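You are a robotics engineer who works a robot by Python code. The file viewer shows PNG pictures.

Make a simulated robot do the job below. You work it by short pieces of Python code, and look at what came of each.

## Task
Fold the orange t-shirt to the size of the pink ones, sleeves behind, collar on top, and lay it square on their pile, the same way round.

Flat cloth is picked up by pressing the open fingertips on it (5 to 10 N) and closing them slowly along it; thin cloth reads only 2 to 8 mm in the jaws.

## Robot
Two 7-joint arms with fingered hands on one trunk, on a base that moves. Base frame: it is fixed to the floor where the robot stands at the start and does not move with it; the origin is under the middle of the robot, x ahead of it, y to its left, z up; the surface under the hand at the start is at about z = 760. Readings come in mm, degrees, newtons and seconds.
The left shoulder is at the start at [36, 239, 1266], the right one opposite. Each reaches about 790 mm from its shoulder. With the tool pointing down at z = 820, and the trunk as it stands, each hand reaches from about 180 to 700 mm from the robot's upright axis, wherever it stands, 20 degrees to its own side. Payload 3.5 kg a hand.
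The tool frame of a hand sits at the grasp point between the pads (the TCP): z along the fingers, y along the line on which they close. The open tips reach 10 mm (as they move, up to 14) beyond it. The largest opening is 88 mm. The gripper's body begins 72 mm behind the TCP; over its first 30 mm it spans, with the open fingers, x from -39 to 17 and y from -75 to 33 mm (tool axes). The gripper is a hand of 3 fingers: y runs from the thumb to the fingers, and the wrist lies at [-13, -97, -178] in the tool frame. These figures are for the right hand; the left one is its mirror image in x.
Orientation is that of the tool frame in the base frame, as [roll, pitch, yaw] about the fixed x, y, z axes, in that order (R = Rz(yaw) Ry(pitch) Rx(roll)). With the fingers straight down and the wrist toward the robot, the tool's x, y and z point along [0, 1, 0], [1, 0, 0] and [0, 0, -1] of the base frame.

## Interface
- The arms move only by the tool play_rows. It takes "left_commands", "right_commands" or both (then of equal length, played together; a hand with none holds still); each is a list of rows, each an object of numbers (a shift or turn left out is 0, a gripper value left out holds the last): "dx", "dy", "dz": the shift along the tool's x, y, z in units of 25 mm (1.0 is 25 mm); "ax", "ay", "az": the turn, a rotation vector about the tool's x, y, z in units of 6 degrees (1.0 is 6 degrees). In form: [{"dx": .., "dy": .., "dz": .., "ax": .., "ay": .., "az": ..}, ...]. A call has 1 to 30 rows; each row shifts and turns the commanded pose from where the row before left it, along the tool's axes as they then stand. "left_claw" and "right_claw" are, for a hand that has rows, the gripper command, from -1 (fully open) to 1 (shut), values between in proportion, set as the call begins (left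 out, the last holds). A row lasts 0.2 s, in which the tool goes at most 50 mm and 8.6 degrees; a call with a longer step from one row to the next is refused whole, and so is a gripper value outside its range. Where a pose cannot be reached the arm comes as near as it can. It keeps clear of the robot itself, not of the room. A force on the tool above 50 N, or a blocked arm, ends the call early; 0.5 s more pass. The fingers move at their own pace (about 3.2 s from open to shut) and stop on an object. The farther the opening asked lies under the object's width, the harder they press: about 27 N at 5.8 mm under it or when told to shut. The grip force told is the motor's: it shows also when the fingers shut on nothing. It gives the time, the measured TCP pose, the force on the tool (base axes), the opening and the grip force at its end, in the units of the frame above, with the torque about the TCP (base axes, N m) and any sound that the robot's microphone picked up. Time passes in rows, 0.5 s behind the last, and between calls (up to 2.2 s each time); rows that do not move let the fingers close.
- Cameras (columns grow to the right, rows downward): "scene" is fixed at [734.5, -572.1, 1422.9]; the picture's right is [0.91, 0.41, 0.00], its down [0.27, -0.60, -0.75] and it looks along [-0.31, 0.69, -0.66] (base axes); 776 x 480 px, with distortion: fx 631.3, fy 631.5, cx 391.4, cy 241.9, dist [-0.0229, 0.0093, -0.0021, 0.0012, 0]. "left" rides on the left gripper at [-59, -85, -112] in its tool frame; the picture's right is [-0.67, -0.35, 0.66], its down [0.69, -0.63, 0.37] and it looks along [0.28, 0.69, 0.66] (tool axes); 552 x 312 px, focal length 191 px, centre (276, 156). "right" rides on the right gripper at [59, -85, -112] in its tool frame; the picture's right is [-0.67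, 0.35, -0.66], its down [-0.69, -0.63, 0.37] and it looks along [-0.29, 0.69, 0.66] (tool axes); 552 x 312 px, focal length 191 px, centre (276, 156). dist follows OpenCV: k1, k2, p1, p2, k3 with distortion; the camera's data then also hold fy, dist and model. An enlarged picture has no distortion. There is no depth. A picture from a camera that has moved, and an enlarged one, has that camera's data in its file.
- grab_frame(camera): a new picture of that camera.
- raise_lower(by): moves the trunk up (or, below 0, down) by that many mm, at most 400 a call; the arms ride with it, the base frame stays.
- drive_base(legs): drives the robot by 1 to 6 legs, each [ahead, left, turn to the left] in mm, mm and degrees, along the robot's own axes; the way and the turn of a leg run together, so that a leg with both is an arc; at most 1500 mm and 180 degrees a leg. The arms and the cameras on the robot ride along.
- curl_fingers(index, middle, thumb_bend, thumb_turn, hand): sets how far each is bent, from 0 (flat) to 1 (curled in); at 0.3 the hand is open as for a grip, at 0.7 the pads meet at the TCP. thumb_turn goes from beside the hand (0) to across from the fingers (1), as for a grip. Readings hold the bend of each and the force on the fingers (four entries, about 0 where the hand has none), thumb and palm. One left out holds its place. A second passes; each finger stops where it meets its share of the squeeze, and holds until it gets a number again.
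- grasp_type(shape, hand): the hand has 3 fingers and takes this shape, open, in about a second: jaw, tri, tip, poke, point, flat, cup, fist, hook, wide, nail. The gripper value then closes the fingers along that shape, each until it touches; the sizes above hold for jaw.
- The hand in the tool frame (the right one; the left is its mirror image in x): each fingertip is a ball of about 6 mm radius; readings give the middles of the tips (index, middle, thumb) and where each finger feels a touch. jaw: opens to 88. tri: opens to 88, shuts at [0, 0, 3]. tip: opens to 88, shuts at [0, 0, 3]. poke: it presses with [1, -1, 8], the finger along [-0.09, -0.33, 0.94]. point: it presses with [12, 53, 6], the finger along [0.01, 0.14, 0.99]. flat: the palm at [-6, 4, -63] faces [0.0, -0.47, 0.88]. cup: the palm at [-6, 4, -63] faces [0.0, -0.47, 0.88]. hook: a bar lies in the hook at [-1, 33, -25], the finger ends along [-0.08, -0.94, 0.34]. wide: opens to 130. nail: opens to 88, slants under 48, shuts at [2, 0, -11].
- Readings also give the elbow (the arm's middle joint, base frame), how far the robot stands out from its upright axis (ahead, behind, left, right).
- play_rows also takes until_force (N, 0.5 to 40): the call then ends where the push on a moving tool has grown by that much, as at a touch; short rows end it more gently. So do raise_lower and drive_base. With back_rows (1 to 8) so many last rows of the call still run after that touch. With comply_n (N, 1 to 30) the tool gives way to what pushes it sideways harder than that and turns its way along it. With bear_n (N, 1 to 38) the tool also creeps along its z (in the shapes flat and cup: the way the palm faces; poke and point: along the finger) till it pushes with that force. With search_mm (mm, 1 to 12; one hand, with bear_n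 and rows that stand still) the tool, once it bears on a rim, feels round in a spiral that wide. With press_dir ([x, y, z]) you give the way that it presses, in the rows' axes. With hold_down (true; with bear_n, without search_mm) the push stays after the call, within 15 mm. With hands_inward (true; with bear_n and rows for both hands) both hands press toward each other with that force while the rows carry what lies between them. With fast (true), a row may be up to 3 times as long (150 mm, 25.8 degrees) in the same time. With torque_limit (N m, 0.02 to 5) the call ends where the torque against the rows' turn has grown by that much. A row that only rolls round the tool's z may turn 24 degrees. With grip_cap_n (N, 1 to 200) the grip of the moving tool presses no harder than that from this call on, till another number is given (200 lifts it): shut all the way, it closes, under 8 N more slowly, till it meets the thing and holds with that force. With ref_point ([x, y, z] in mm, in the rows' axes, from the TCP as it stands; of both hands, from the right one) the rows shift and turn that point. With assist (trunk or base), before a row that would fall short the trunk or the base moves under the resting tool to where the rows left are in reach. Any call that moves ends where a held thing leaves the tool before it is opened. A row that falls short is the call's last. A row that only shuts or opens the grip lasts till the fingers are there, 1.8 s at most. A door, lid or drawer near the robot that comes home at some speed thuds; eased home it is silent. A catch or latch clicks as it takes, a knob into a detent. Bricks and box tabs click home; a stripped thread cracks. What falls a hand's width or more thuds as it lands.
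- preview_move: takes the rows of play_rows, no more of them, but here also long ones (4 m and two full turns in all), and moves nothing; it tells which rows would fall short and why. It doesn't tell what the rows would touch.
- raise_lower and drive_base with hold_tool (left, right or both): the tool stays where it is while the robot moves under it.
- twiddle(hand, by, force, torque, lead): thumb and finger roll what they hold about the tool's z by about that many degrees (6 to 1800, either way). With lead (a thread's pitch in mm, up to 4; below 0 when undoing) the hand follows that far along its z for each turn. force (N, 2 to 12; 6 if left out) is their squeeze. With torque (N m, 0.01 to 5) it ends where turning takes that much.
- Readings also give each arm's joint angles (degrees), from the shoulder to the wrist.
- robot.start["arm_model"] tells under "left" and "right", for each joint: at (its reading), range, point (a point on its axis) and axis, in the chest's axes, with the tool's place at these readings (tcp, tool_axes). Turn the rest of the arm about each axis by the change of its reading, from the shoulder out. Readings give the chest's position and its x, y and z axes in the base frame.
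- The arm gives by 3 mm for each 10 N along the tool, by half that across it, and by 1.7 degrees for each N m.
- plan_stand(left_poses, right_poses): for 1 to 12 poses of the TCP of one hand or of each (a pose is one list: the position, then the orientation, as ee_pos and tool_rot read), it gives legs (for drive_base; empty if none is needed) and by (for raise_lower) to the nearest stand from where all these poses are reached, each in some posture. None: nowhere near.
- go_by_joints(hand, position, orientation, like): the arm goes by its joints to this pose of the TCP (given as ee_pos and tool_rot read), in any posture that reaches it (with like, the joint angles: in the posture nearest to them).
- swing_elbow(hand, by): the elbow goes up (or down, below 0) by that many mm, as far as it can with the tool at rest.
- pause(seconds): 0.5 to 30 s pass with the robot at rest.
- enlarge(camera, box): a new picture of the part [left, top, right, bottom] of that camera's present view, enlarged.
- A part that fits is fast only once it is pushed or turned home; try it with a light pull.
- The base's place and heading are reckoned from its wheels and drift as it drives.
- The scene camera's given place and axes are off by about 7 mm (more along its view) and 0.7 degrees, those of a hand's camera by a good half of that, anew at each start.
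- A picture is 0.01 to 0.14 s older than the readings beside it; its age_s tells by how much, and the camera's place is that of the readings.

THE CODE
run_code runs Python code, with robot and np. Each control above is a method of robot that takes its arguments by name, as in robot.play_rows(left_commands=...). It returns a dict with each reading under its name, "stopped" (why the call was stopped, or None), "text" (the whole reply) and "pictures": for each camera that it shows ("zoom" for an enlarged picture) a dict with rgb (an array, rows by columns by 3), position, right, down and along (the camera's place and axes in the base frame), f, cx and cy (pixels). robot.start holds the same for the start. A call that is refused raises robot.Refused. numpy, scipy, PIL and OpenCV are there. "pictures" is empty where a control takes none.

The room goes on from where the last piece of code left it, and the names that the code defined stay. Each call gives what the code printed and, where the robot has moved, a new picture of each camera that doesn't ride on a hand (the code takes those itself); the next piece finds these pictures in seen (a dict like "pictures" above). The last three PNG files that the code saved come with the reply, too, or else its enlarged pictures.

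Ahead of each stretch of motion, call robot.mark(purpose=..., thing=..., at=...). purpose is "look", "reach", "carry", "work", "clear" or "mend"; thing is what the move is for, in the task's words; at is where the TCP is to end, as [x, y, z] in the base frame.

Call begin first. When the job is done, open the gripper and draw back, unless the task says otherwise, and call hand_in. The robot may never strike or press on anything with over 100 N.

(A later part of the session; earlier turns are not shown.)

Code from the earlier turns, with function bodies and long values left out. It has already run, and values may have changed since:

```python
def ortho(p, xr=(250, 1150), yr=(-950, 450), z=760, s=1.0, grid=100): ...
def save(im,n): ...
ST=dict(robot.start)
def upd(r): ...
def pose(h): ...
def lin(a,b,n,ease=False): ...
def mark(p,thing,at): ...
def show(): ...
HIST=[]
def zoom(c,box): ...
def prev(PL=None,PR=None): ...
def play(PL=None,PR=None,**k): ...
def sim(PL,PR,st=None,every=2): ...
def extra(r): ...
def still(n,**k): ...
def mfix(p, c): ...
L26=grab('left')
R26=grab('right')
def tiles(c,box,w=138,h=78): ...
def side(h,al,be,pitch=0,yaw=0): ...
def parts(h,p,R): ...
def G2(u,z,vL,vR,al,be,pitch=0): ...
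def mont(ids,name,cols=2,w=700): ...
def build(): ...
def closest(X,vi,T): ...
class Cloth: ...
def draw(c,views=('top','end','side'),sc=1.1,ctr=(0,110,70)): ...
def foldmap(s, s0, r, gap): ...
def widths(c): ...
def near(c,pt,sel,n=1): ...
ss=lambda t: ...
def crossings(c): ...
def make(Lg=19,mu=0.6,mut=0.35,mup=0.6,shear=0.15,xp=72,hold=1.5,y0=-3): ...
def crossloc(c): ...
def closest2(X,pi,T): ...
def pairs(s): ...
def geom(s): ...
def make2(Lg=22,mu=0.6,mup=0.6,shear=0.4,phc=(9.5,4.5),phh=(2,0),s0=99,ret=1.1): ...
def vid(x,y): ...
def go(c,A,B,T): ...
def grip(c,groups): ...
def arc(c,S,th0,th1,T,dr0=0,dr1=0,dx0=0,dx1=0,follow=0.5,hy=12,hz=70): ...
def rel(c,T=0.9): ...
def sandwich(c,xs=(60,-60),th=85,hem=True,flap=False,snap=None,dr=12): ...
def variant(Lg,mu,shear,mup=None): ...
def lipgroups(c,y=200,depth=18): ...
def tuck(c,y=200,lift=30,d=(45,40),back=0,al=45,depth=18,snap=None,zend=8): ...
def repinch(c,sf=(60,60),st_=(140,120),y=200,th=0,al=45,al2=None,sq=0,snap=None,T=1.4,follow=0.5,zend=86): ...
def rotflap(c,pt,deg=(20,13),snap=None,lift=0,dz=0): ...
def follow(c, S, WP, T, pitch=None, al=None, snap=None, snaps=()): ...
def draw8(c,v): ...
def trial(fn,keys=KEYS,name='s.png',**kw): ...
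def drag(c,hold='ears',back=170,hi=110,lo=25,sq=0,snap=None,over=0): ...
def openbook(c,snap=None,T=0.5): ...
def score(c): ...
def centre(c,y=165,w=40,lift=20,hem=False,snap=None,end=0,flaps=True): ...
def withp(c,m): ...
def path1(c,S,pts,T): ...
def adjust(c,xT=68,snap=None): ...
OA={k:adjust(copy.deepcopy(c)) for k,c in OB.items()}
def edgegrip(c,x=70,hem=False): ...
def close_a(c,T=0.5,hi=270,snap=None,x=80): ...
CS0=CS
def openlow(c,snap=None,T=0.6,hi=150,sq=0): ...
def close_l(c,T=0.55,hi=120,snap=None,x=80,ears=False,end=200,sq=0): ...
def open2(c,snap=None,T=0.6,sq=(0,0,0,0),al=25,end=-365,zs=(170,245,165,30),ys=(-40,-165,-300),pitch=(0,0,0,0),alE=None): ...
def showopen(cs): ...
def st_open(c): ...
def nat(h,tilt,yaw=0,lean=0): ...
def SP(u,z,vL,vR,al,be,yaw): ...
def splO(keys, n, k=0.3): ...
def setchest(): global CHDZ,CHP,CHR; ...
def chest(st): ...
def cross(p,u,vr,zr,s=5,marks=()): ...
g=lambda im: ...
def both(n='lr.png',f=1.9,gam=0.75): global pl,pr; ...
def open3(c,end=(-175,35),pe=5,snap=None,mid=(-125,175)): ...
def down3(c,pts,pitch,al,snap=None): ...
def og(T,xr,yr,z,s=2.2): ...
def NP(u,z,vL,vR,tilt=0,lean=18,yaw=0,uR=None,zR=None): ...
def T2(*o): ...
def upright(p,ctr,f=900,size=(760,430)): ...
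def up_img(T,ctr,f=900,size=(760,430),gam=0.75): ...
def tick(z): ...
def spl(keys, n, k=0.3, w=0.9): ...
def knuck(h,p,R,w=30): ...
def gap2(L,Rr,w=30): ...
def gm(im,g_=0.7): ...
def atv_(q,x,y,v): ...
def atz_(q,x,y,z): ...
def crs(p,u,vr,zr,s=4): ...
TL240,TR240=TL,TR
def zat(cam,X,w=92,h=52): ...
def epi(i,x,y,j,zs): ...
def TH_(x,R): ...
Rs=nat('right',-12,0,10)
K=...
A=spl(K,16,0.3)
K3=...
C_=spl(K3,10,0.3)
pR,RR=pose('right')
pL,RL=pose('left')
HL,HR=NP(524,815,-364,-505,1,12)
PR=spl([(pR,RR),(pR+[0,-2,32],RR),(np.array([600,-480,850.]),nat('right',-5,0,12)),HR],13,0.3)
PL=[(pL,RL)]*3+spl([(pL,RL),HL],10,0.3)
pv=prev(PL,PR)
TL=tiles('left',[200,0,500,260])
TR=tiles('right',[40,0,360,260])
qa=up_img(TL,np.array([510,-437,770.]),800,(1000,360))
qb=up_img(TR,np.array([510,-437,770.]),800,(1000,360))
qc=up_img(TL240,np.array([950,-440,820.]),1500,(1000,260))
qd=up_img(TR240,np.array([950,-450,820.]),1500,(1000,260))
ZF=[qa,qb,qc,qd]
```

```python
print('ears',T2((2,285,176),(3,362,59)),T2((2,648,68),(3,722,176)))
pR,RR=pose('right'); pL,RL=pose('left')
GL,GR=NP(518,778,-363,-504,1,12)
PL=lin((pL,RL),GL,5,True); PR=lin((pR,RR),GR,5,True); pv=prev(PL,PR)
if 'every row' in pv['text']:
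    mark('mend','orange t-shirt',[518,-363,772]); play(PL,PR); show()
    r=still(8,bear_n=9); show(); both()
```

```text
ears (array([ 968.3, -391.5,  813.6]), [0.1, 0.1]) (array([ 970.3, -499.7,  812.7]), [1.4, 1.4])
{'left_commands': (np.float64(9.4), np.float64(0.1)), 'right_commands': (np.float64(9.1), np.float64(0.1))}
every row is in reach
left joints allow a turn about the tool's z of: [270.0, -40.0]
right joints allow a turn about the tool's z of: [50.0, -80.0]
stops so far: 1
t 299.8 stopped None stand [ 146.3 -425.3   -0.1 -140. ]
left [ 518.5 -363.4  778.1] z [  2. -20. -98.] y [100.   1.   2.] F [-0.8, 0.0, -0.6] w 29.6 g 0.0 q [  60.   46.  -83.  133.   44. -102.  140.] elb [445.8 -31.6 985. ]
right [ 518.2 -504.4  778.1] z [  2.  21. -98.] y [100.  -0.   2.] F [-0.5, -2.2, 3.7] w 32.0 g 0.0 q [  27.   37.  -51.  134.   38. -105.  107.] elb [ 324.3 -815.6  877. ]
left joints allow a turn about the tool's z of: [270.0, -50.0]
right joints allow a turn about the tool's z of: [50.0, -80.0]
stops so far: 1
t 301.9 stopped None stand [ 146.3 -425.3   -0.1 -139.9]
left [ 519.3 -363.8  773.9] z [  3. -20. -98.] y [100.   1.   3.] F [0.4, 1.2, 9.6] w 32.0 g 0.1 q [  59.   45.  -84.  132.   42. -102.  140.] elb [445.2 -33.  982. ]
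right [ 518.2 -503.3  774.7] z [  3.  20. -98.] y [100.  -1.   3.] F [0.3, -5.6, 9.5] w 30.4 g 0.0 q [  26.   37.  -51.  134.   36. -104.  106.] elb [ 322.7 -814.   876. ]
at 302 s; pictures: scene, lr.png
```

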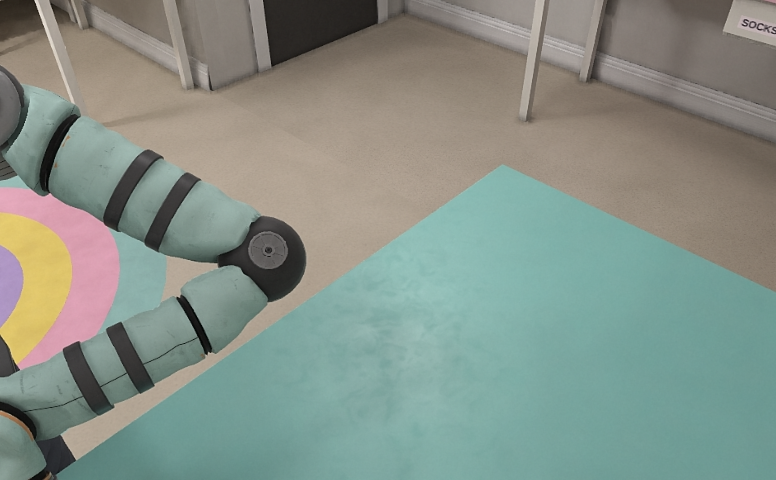

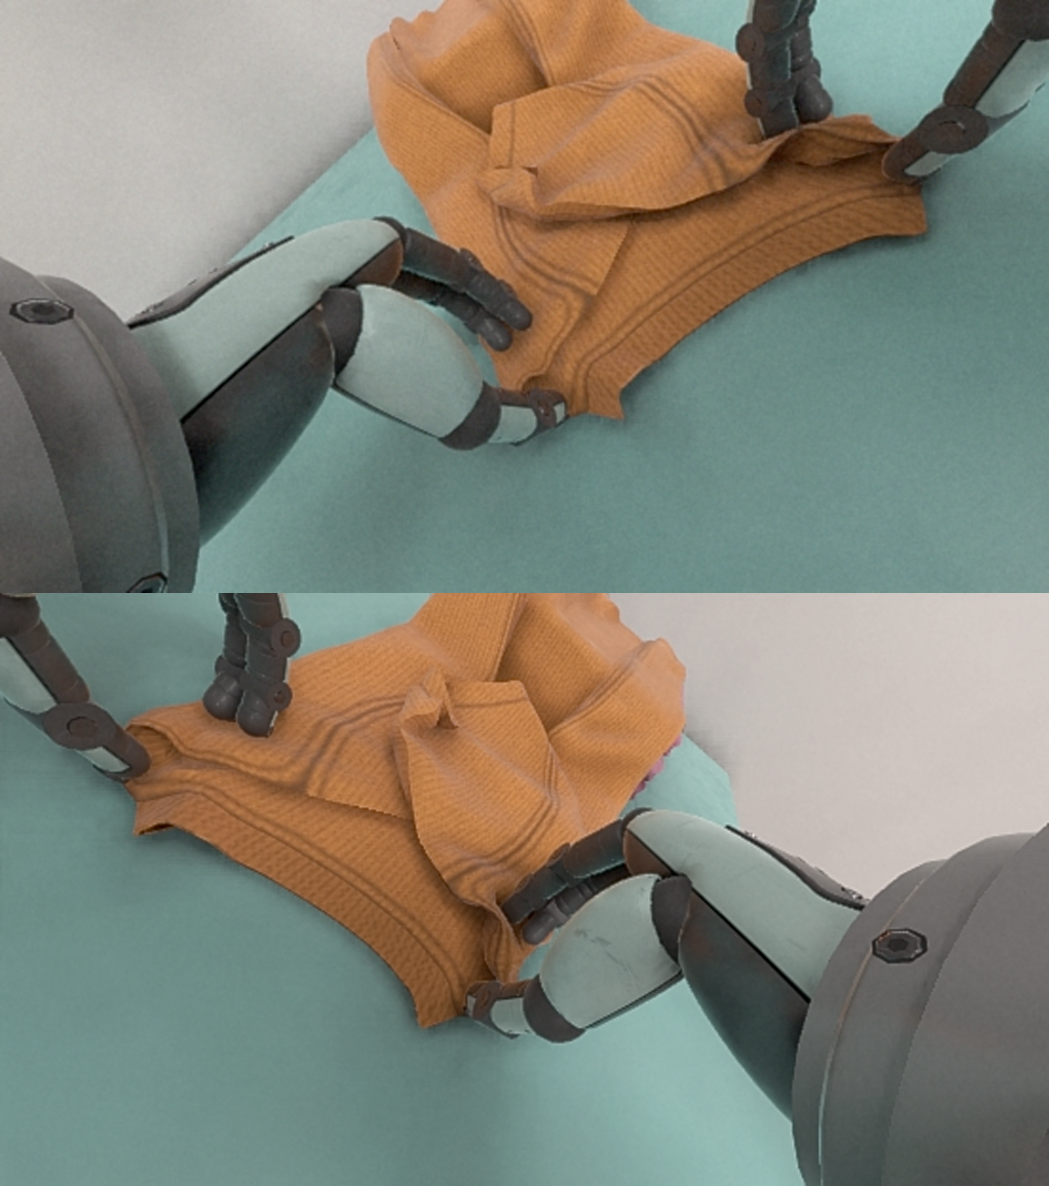

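```python
mark('mend','orange t-shirt',[526,-363,773])
rows=[{'dy':1.3/25,'ax':-1.5/6}]*2+[{'dy':1.3/25}]*4+[{}]*3
r=extra(upd(robot.play_rows(left_commands=rows,right_commands=rows,bear_n=9,left_claw=1,right_claw=1))); show(); print(ST['left_fingertips'],ST['right_fingertips']); both()
z1=zoom('right',[20,20,204,124]); z2=zoom('left',[348,20,532,124]); save(gm(np.hstack([z1['rgb'],z2['rgb']])),'z.png')
```

```text
left joints allow a turn about the tool's z of: [270.0, -60.0]
right joints allow a turn about the tool's z of: [50.0, -220.0]
stops so far: 1
t 304.1 stopped None stand [ 146.4 -425.2   -0.1 -140. ]
left [ 527.1 -365.2  772. ] z [  8. -21. -98.] y [100.   2.   8.] F [-0.6, -0.8, 6.1] w 4.3 g 26.9 q [  58.   45.  -84.  131.   39. -102.  140.] elb [442.7 -34.9 976. ]
right [ 526.1 -502.2  772.9] z [  7.  21. -98.] y [100.  -2.   7.] F [-2.2, -2.0, 6.0] w 0.0 g 26.9 q [  26.   37.  -52.  132.   31. -102.  106.] elb [ 321.8 -814.4  875. ]
[[-3.9, -5.9, -0.8], [10.1, 15.7, 0.8], [1.6, 4.1, -3.1]] [[6.3, 1.6, 2.8], [-10.9, 5.1, 1.4], [-2.7, -6.9, 1.3]]
at 304 s; pictures: scene, lr.png, z.png
```

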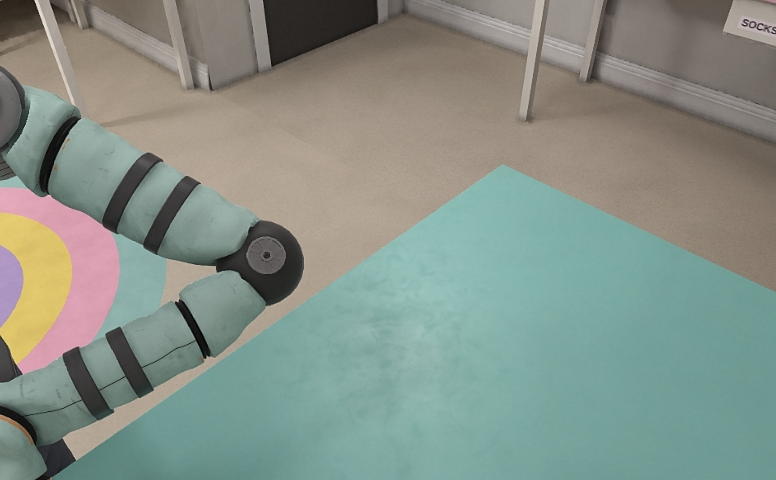

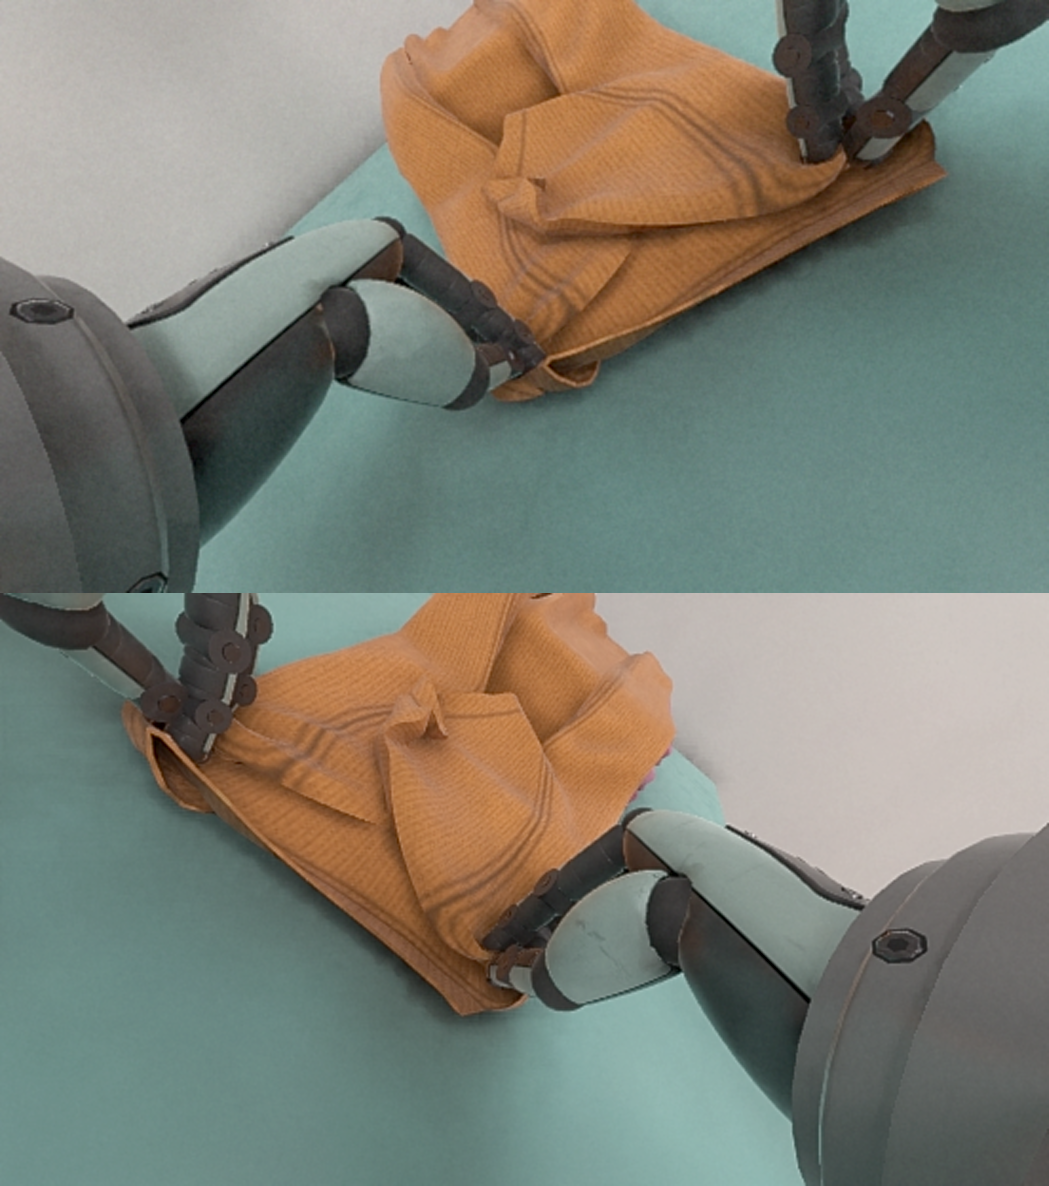

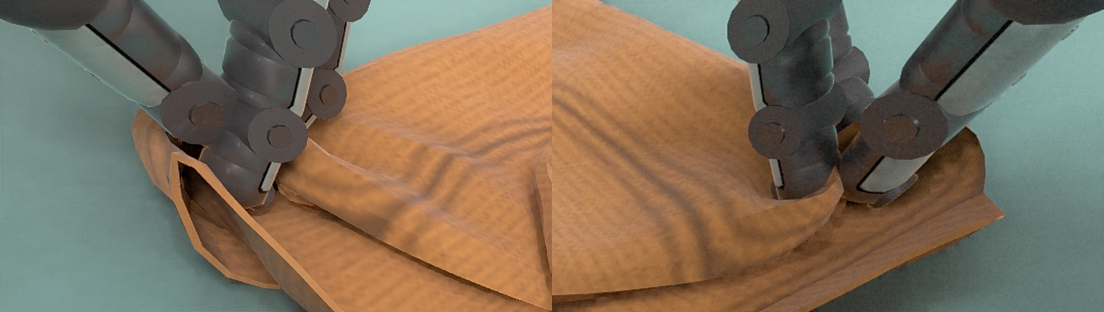

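```python
pR,RR=pose('right'); pL,RL=pose('left')
E=NP(533,812,-366,-504,3,12)
PL=lin((pL,RL),E[0],5,True); PR=lin((pR,RR),E[1],5,True)
mark('mend','orange t-shirt',[915,-371,860]); play(PL,PR); show(); print(ST['left_fingertips'],ST['right_fingertips']); both()
z1=zoom('right',[20,20,204,124]); z2=zoom('left',[348,20,532,124]); save(gm(np.hstack([z1['rgb'],z2['rgb']])),'z.png')
```

```text
left joints allow a turn about the tool's z of: [250.0, -20.0]
right joints allow a turn about the tool's z of: [50.0, -80.0]
stops so far: 1
t 305.7 stopped None stand [ 146.3 -425.3   -0.1 -140.1]
left [ 532.6 -365.2  809. ] z [  5. -20. -98.] y [100.   1.   5.] F [-0.3, 0.0, -1.6] w 3.5 g 27.0 q [  61.   46.  -79.  135.   49. -106.  139.] elb [452.2 -31.6 996. ]
right [ 533.6 -503.9  809.9] z [  6.  21. -98.] y [100.  -2.   5.] F [0.8, -0.2, -1.9] w 0.0 g 27.0 q [  28.   35.  -46.  136.   42. -111.  107.] elb [ 334.3 -804.7  875. ]
[[-3.9, -5.9, -0.8], [10.6, 14.6, 2.3], [2.8, 5.2, -1.9]] [[4.5, -1.3, 1.6], [-10.9, 5.1, 1.4], [-2.7, -6.9, 1.3]]
at 306 s; pictures: scene, lr.png, z.png
```

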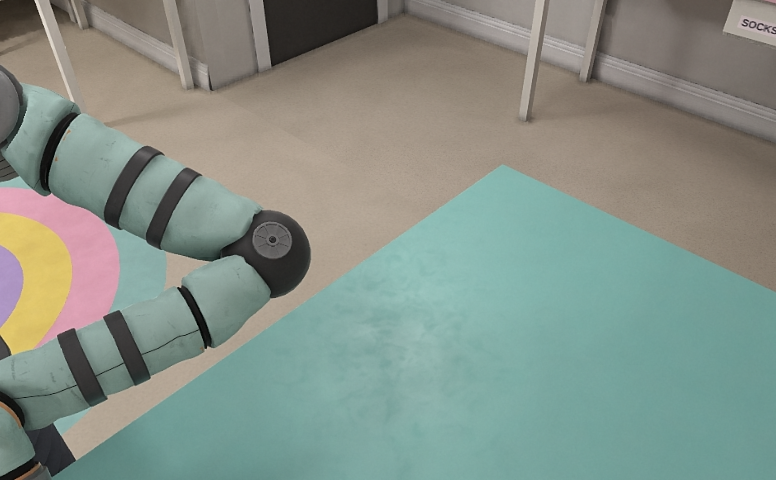

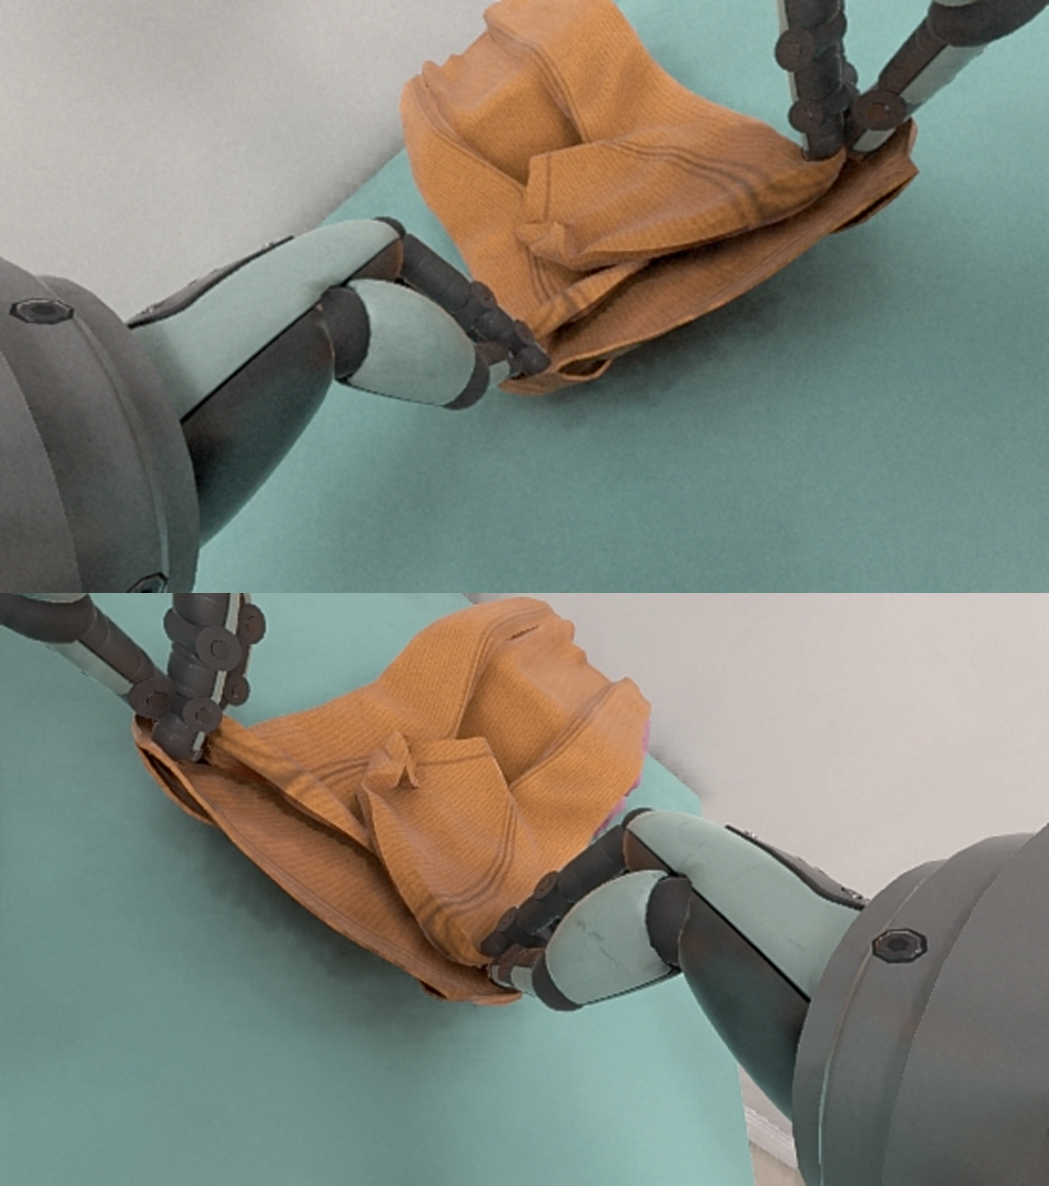

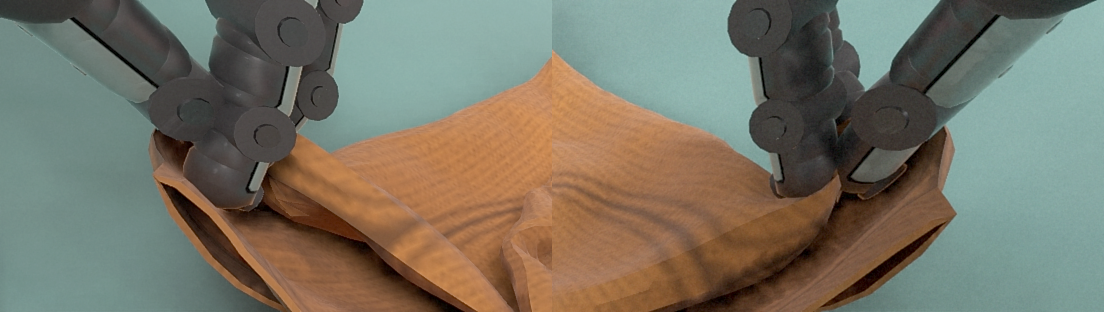

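```python
def close_f(c,T=0.6,hi=120,snap=None,end=200,xg=70,zend=95,far=None):
    G=[[vid(120,240),vid(100,242)],[vid(-120,240),vid(-100,242)]]; S=grip(c,G); y0=S[0][0][1]
    sq=(abs(S[0][0][0])-xg,abs(S[1][0][0])-xg)
    if S[0][0][0]<0: sq=sq[::-1]
    follow(c,S,[(sq,15,45),(sq,90,hi*0.75),(sq,-y0+0,hi),(sq,-y0+120,far or hi-8),(sq,-y0+end,zend)],[0.4,T,T,T,T],pitch=[-60,-80,-80,-70,-65],snap=snap,snaps=(2,3,4))
    return rel(c)
CS=OA; K_=list(OA)
for c in OA.values(): print(st_open(c),c.X[vid(120,240)].round(),c.X[vid(100,242)].round())
o1=trial(close_f,[K_[0],K_[3]],name='s1.png',hi=110); o2=trial(close_f,[K_[0],K_[3]],name='s2.png',hi=140,far=115); o3=trial(close_f,[K_[0],K_[3]],name='s3.png',hi=175,far=125)
CS=CS0
```

```text
T [  30 -158   27] [ -69 -150   11] hem end 209 top end -232 [  76. -230.    7.] [  95. -237.    2.]
T [  -2 -147   25] [ -68 -150   11] hem end 210 top end -232 [  75. -230.    6.] [  94. -237.    2.]
T [  78 -146    6] [ -80 -145   11] hem end 209 top end -236 [  79. -233.    7.] [  98. -239.    2.]
T [  39 -137   29] [ -71 -147   12] hem end 210 top end -231 [  79. -227.    6.] [  98. -234.    2.]
close_f {'hi': 110}
   (22, 0.35, 0.4) collar w -100/102 -97/101 -96/93 hem -101/101 y -22..215 top 29 x 22 6
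   (18, 0.9, 0.3) collar w -99/103 -93/96 -87/97 hem -99/101 y -22..215 top 36 x 36 11
close_f {'hi': 140, 'far': 115}
   (22, 0.35, 0.4) collar w -101/101 -100/99 -100/97 hem -101/101 y -21..215 top 22 x 22 6
   (18, 0.9, 0.3) collar w -99/103 -92/102 -85/102 hem -100/101 y -22..215 top 34 x 34 12
close_f {'hi': 175, 'far': 125}
   (22, 0.35, 0.4) collar w -102/100 -103/97 -104/95 hem -101/101 y -22..215 top 22 x 33 6
   (18, 0.9, 0.3) collar w -101/102 -99/103 -98/98 hem -100/99 y -21..214 top 26 x 0 10
at 306 s; pictures: none, as the robot has not moved
```

```python
pR,RR=pose('right'); pL,RL=pose('left')
KK=[NP(558,848,-366,-506,3,12),NP(640,884,-369,-510,3,12),NP(730,894,-373,-514,5,13),NP(815,887,-374,-515,10,14),NP(875,880,-373,-514,17,15)]
PL=spl([(pL,RL)]+[k[0] for k in KK],20,0.4); PR=spl([(pR,RR)]+[k[1] for k in KK],20,0.4)
for tl in (22,28,34):
    E=NP(932,868,-372,-513,tl,17)
    QL=lin(PL[-1],E[0],5); QR=lin(PR[-1],E[1],5)
    pv=prev(PL+QL,PR+QR)
sim(PL+QL,PR+QR,every=5)
```

```text
{'left_commands': (np.float64(22.9), np.float64(1.9)), 'right_commands': (np.float64(22.9), np.float64(1.9))}
every row is in reach
{'left_commands': (np.float64(22.9), np.float64(2.2)), 'right_commands': (np.float64(22.9), np.float64(2.2))}
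every row is in reach
{'left_commands': (np.float64(22.9), np.float64(3.4)), 'right_commands': (np.float64(22.9), np.float64(3.4))}
every row is in reach
L [  70   49  -72  131   61 -102  133] 0.0 elb [ 477  -31 1040] | R [  39   34  -38  132   58 -118  107] 0.0 elb [ 389 -795  901] gap 26
L [ 76  47 -67 110  63 -86 114] 0.0 elb [ 494  -49 1061] | R [  50   34  -33  112   59 -104   92] 0.0 elb [ 438 -780  937] gap 28
L [ 79  39 -67  85  56 -68  98] 0.0 elb [ 511  -89 1060] | R [ 59  31 -34  87  50 -81  77] 0.0 elb [ 472 -752  965] gap 29
L [ 81  31 -68  64  45 -52  92] 0.0 elb [ 521 -132 1052] | R [ 65  26 -37  67  38 -60  70] 0.0 elb [ 492 -720  983] gap 26
L [ 78  20 -68  44   7 -37 112] 0.0 elb [ 517 -183 1023] | R [ 66  18 -36  49   2 -34  83] 0.0 elb [ 495 -678  976] gap 9
at 306 s; pictures: scene
```

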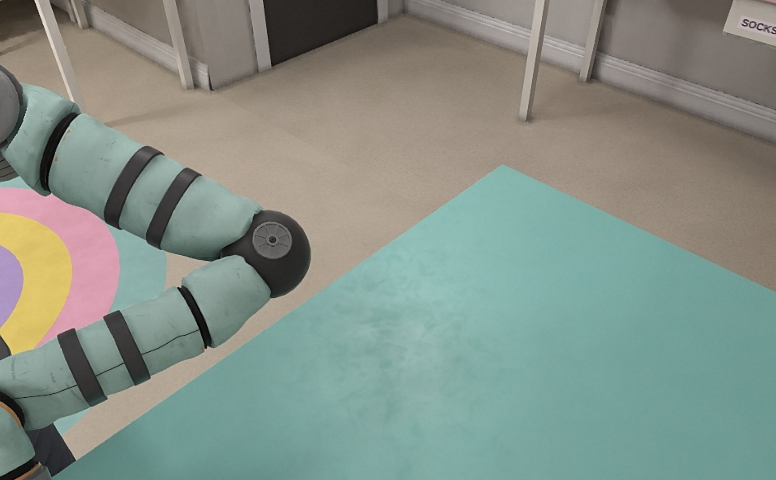

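```python
KK=[NP(558,848,-366,-506,3,12),NP(640,884,-369,-510,3,13),NP(730,894,-373,-514,4,13),NP(815,887,-374,-515,8,14),NP(875,880,-373,-514,14,16)]
PL=spl([(pL,RL)]+[k[0] for k in KK],20,0.4); PR=spl([(pR,RR)]+[k[1] for k in KK],20,0.4)
mark('mend','orange t-shirt',[928,-372,868])
play(PL[:12],PR[:12]); show(); both()
```

```text
left joints allow a turn about the tool's z of: [50.0, -60.0]
right joints allow a turn about the tool's z of: [80.0, -150.0]
stops so far: 1
t 309.0 stopped None stand [ 146.3 -425.3   -0.1 -139.9]
left [ 737.2 -373.1  893.5] z [  8. -23. -97.] y [100.   2.   7.] F [-1.4, 0.2, -1.7] w 3.5 g 26.9 q [ 77.  44. -66. 100.  63. -79. 105.] elb [ 497.3  -63.4 1065. ]
right [ 737.5 -513.7  893.1] z [  7.  22. -97.] y [100.  -1.   7.] F [-0.6, -0.9, -0.9] w 0.0 g 27.2 q [ 53.  31. -31. 102.  58. -98.  84.] elb [ 450.3 -763.8  947. ]
at 309 s; pictures: scene, lr.png
```

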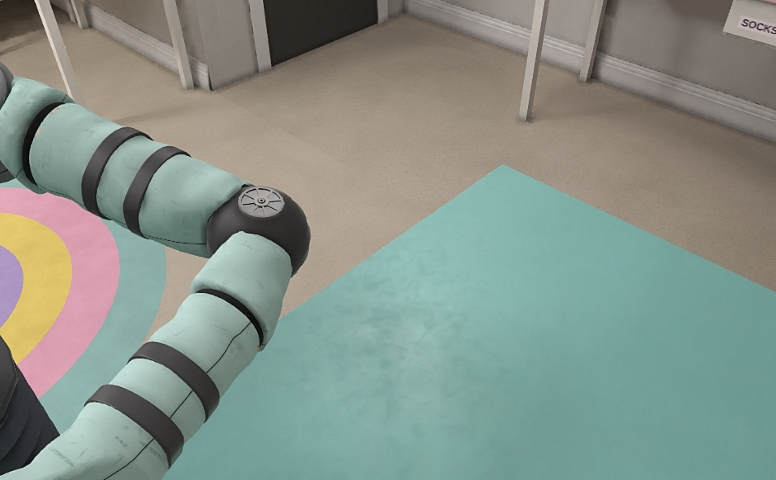

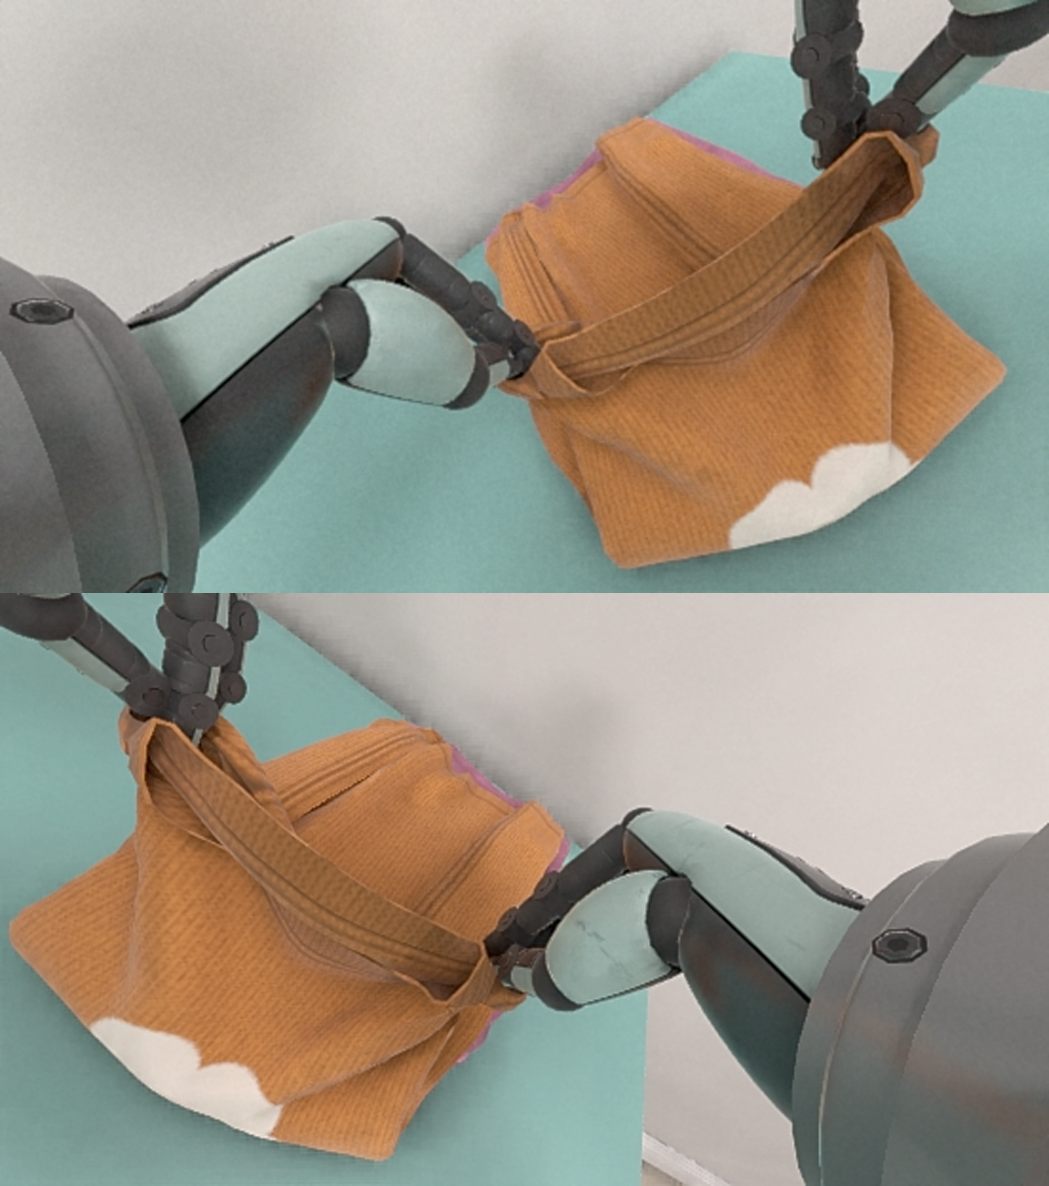

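```python
play(PL[12:],PR[12:]); show(); both()
TL=tiles('left',[200,0,552,312]); TR=tiles('right',[0,0,352,312]); print(TL[0]['position'],TR[0]['position'])
save(np.hstack([og(TL,(660,980),(-590,-300),845,2.2),og(TR,(660,980),(-590,-300),845,2.2)]),'o.png')
```

```text
left joints allow a turn about the tool's z of: [20.0, -60.0]
right joints allow a turn about the tool's z of: [60.0, -60.0]
stops so far: 1
t 311.2 stopped None stand [ 146.3 -425.3   -0.1 -140.5]
left [ 875.6 -373.3  879.2] z [ 24. -26. -93.] y [97.  6. 23.] F [-1.6, 0.2, -1.7] w 3.5 g 26.8 q [ 80.  31. -65.  62.  50. -52.  85.] elb [ 516.8 -133.9 1051. ]
right [ 875.5 -514.9  880.2] z [ 25.  26. -93.] y [97. -7. 24.] F [-1.6, -3.9, 0.9] w 0.0 g 27.2 q [ 65.  24. -32.  66.  41. -63.  65.] elb [ 489.6 -712.9  980. ]
[ 766.1 -410.5  978.5] [ 765.5 -486.4  980.5]
at 311 s; pictures: scene, lr.png, o.png
```

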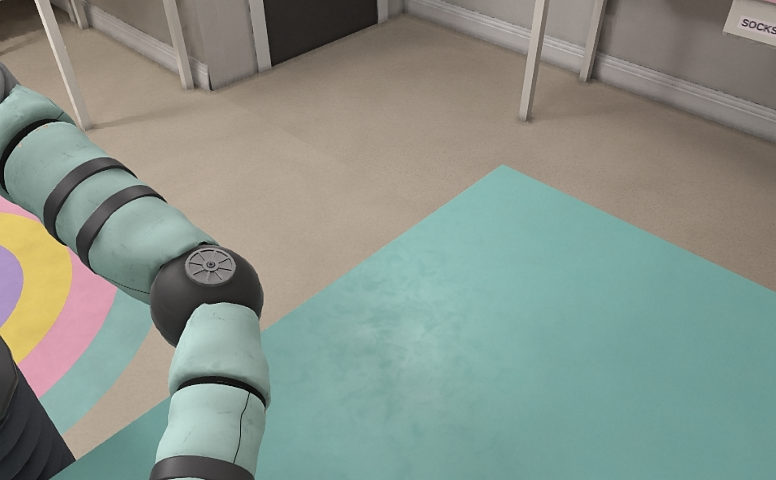

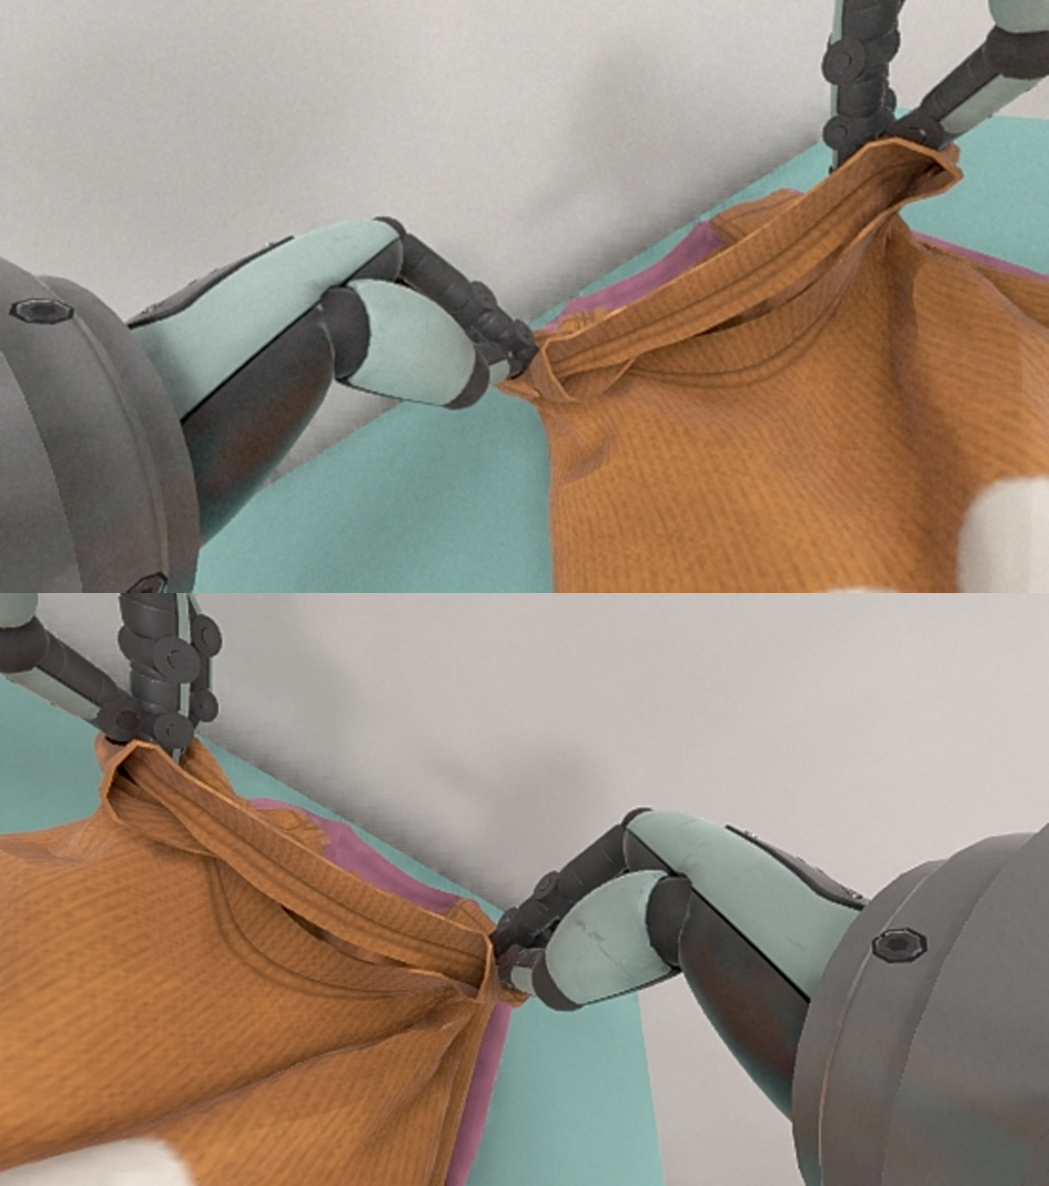

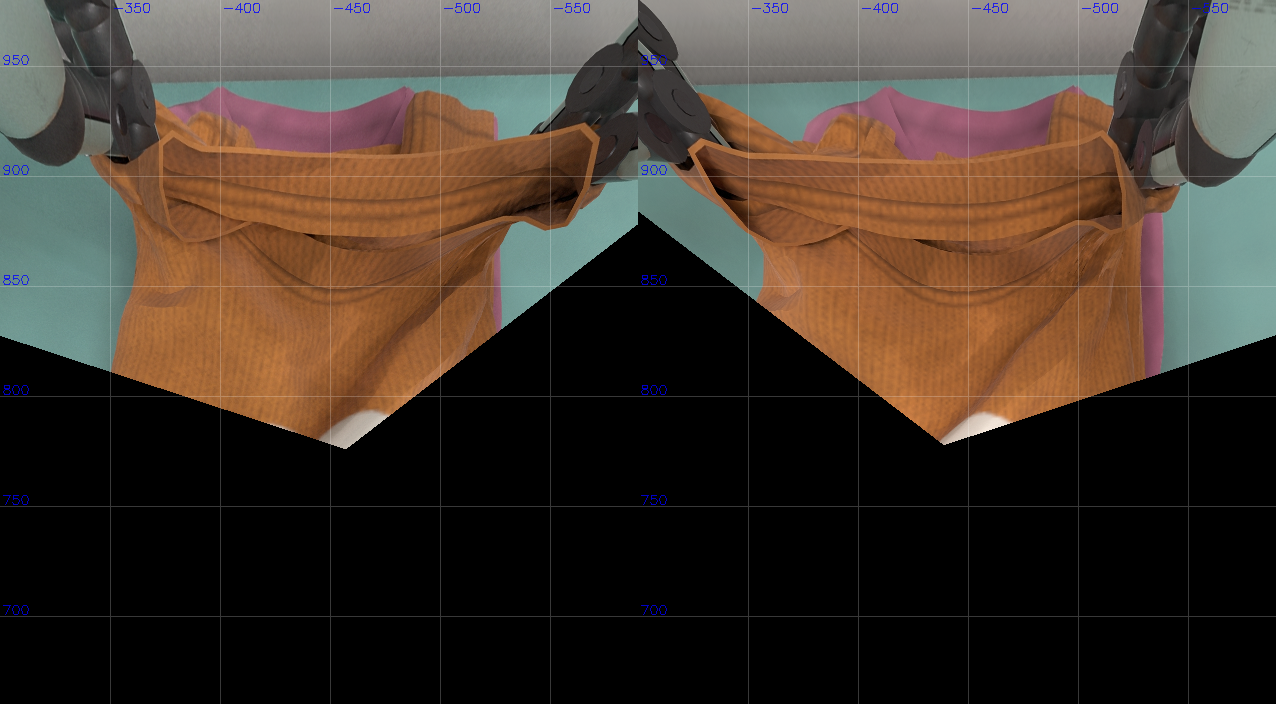

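```python
print(sorted(set((x[0],x[1]) for x in HIST if 140<x[0]<175 and not x[1].endswith('z'))))
kw=dict(xr=(670,1000),yr=(-600,-310),z=842,s=2.2,grid=50)
save(np.hstack([ortho(mfix(L26,'l'),**kw),ortho(mfix(R26,'r'),**kw)]),'o.png')
qa=up_img(TL,np.array([860,-440,860.]),600,(900,480)); qb=up_img(TR,np.array([860,-450,860.]),600,(900,480))
ZF=[qa,qb]; save(np.vstack([tick(q) for q in ZF]),'u.png')
```

```text
[(143.2, 'left'), (143.2, 'right'), (145.4, 'left'), (145.4, 'right'), (151.9, 'left'), (151.9, 'right'), (155.1, 'left'), (155.1, 'right'), (157.2, 'left'), (157.2, 'right'), (163.2, 'left'), (163.2, 'right'), (165.1, 'left'), (165.1, 'right'), (169.8, 'left'), (169.8, 'right')]
at 311 s; pictures: o.png, u.png
```

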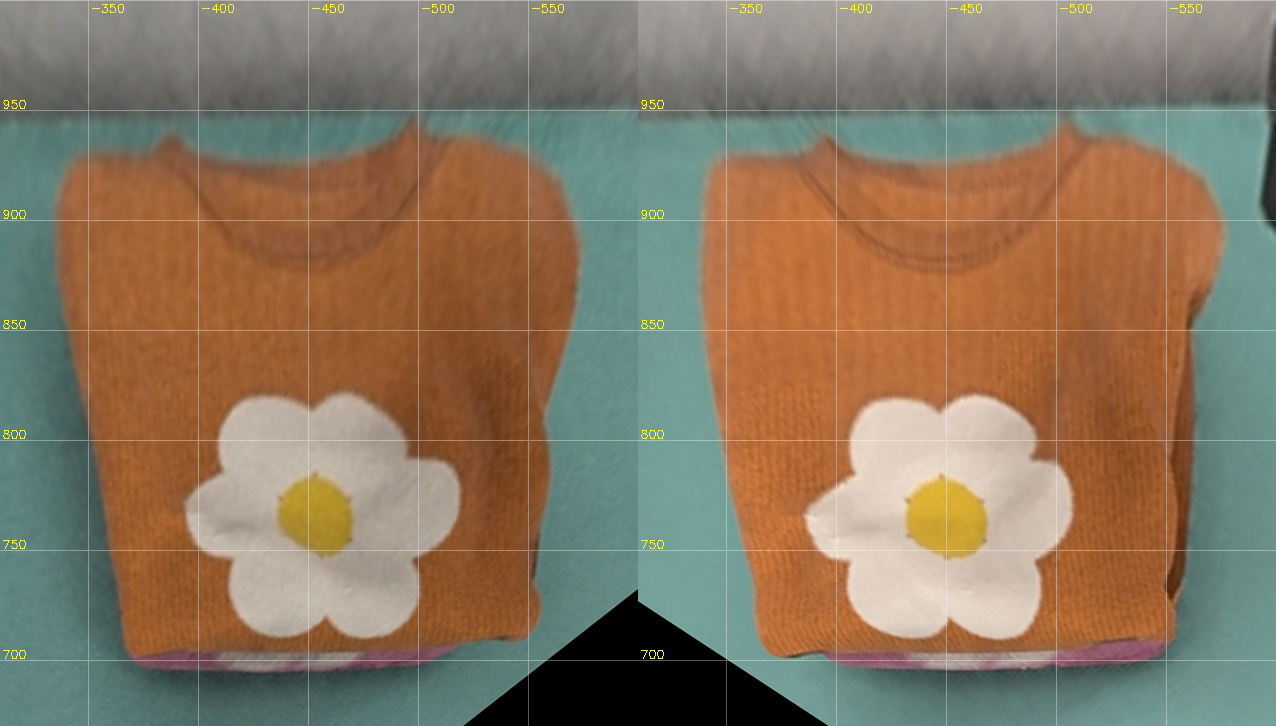

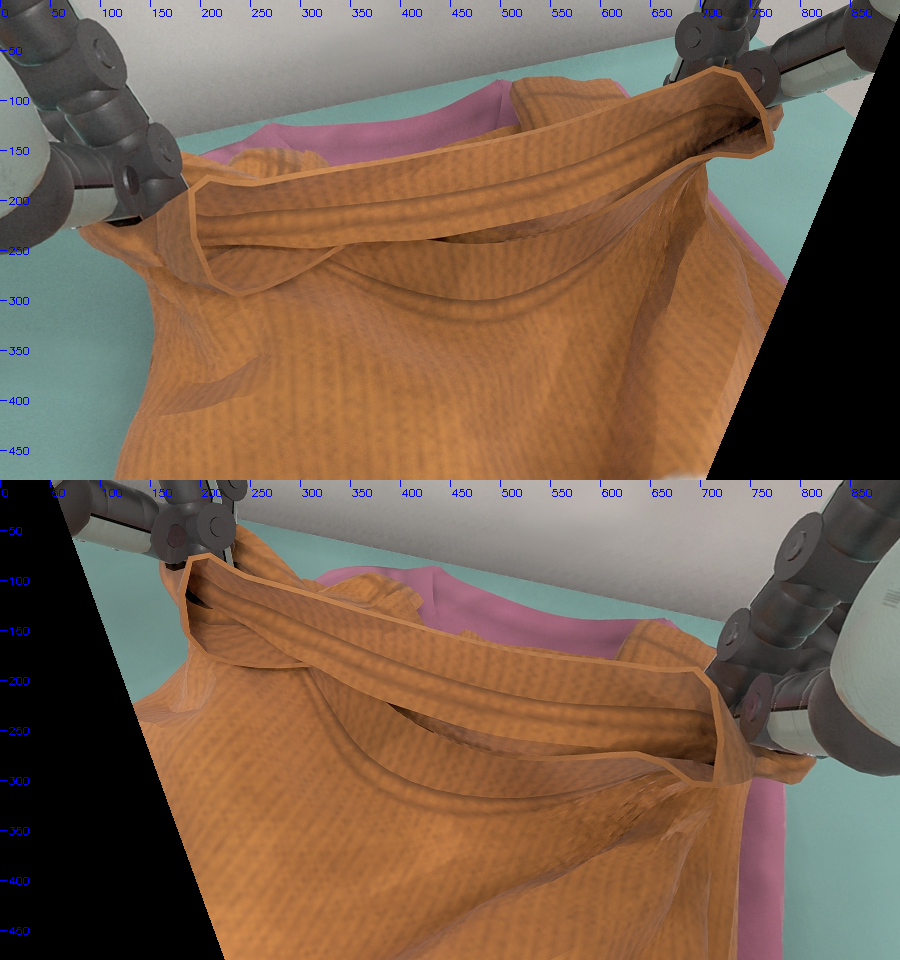

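```python
pR,RR=pose('right'); pL,RL=pose('left')
K1=NP(915,877,-372,-515,19,18,zR=875); K2=NP(931,868,-371,-516,22,18,zR=863)
PL=spl([(pL,RL),K1[0],K2[0]],8,0.5); PR=spl([(pR,RR),K1[1],K2[1]],8,0.5)
print((parts('left',*PL[-1])['cam']-parts('right',*PR[-1])['cam']).round(0))
pv=prev(PL,PR)
if 'every row' in pv['text']:
    mark('mend','orange t-shirt',PL[-1][0]); play(PL,PR); show(); both()
    TL=tiles('left',[200,0,552,312]); TR=tiles('right',[0,0,352,312]); print(TL[0]['position'],TR[0]['position'])
    save(np.hstack([og(TL,(760,1000),(-590,-300),848,2.2),og(TR,(760,1000),(-590,-300),848,2.2)]),'o.png')
```

```text
[ 0. 77.  5.]
{'left_commands': (np.float64(8.8), np.float64(1.3)), 'right_commands': (np.float64(9.0), np.float64(1.2))}
every row is in reach
left joints allow a turn about the tool's z of: [10.0, -30.0]
right joints allow a turn about the tool's z of: [40.0, -10.0]
stops so far: 1
t 314.0 stopped None stand [ 146.3 -425.3   -0.1 -140.6]
left [ 930.8 -371.9  868.2] z [ 38. -29. -88.] y [93. 11. 36.] F [-0.9, -0.6, -1.1] w 3.5 g 26.7 q [ 82.  20. -65.  39.  39. -34.  81.] elb [ 520. -188. 1044.]
right [ 930.3 -515.   863.2] z [ 37.  29. -88.] y [ 93. -11.  35.] F [0.5, -2.3, 0.7] w 0.0 g 27.3 q [ 71.  18. -34.  43.  32. -40.  59.] elb [ 503.6 -674.  1000. ]
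[ 810.3 -409.4  953.7] [ 810.1 -486.2  950.8]
at 314 s; pictures: scene, lr.png, o.png
```

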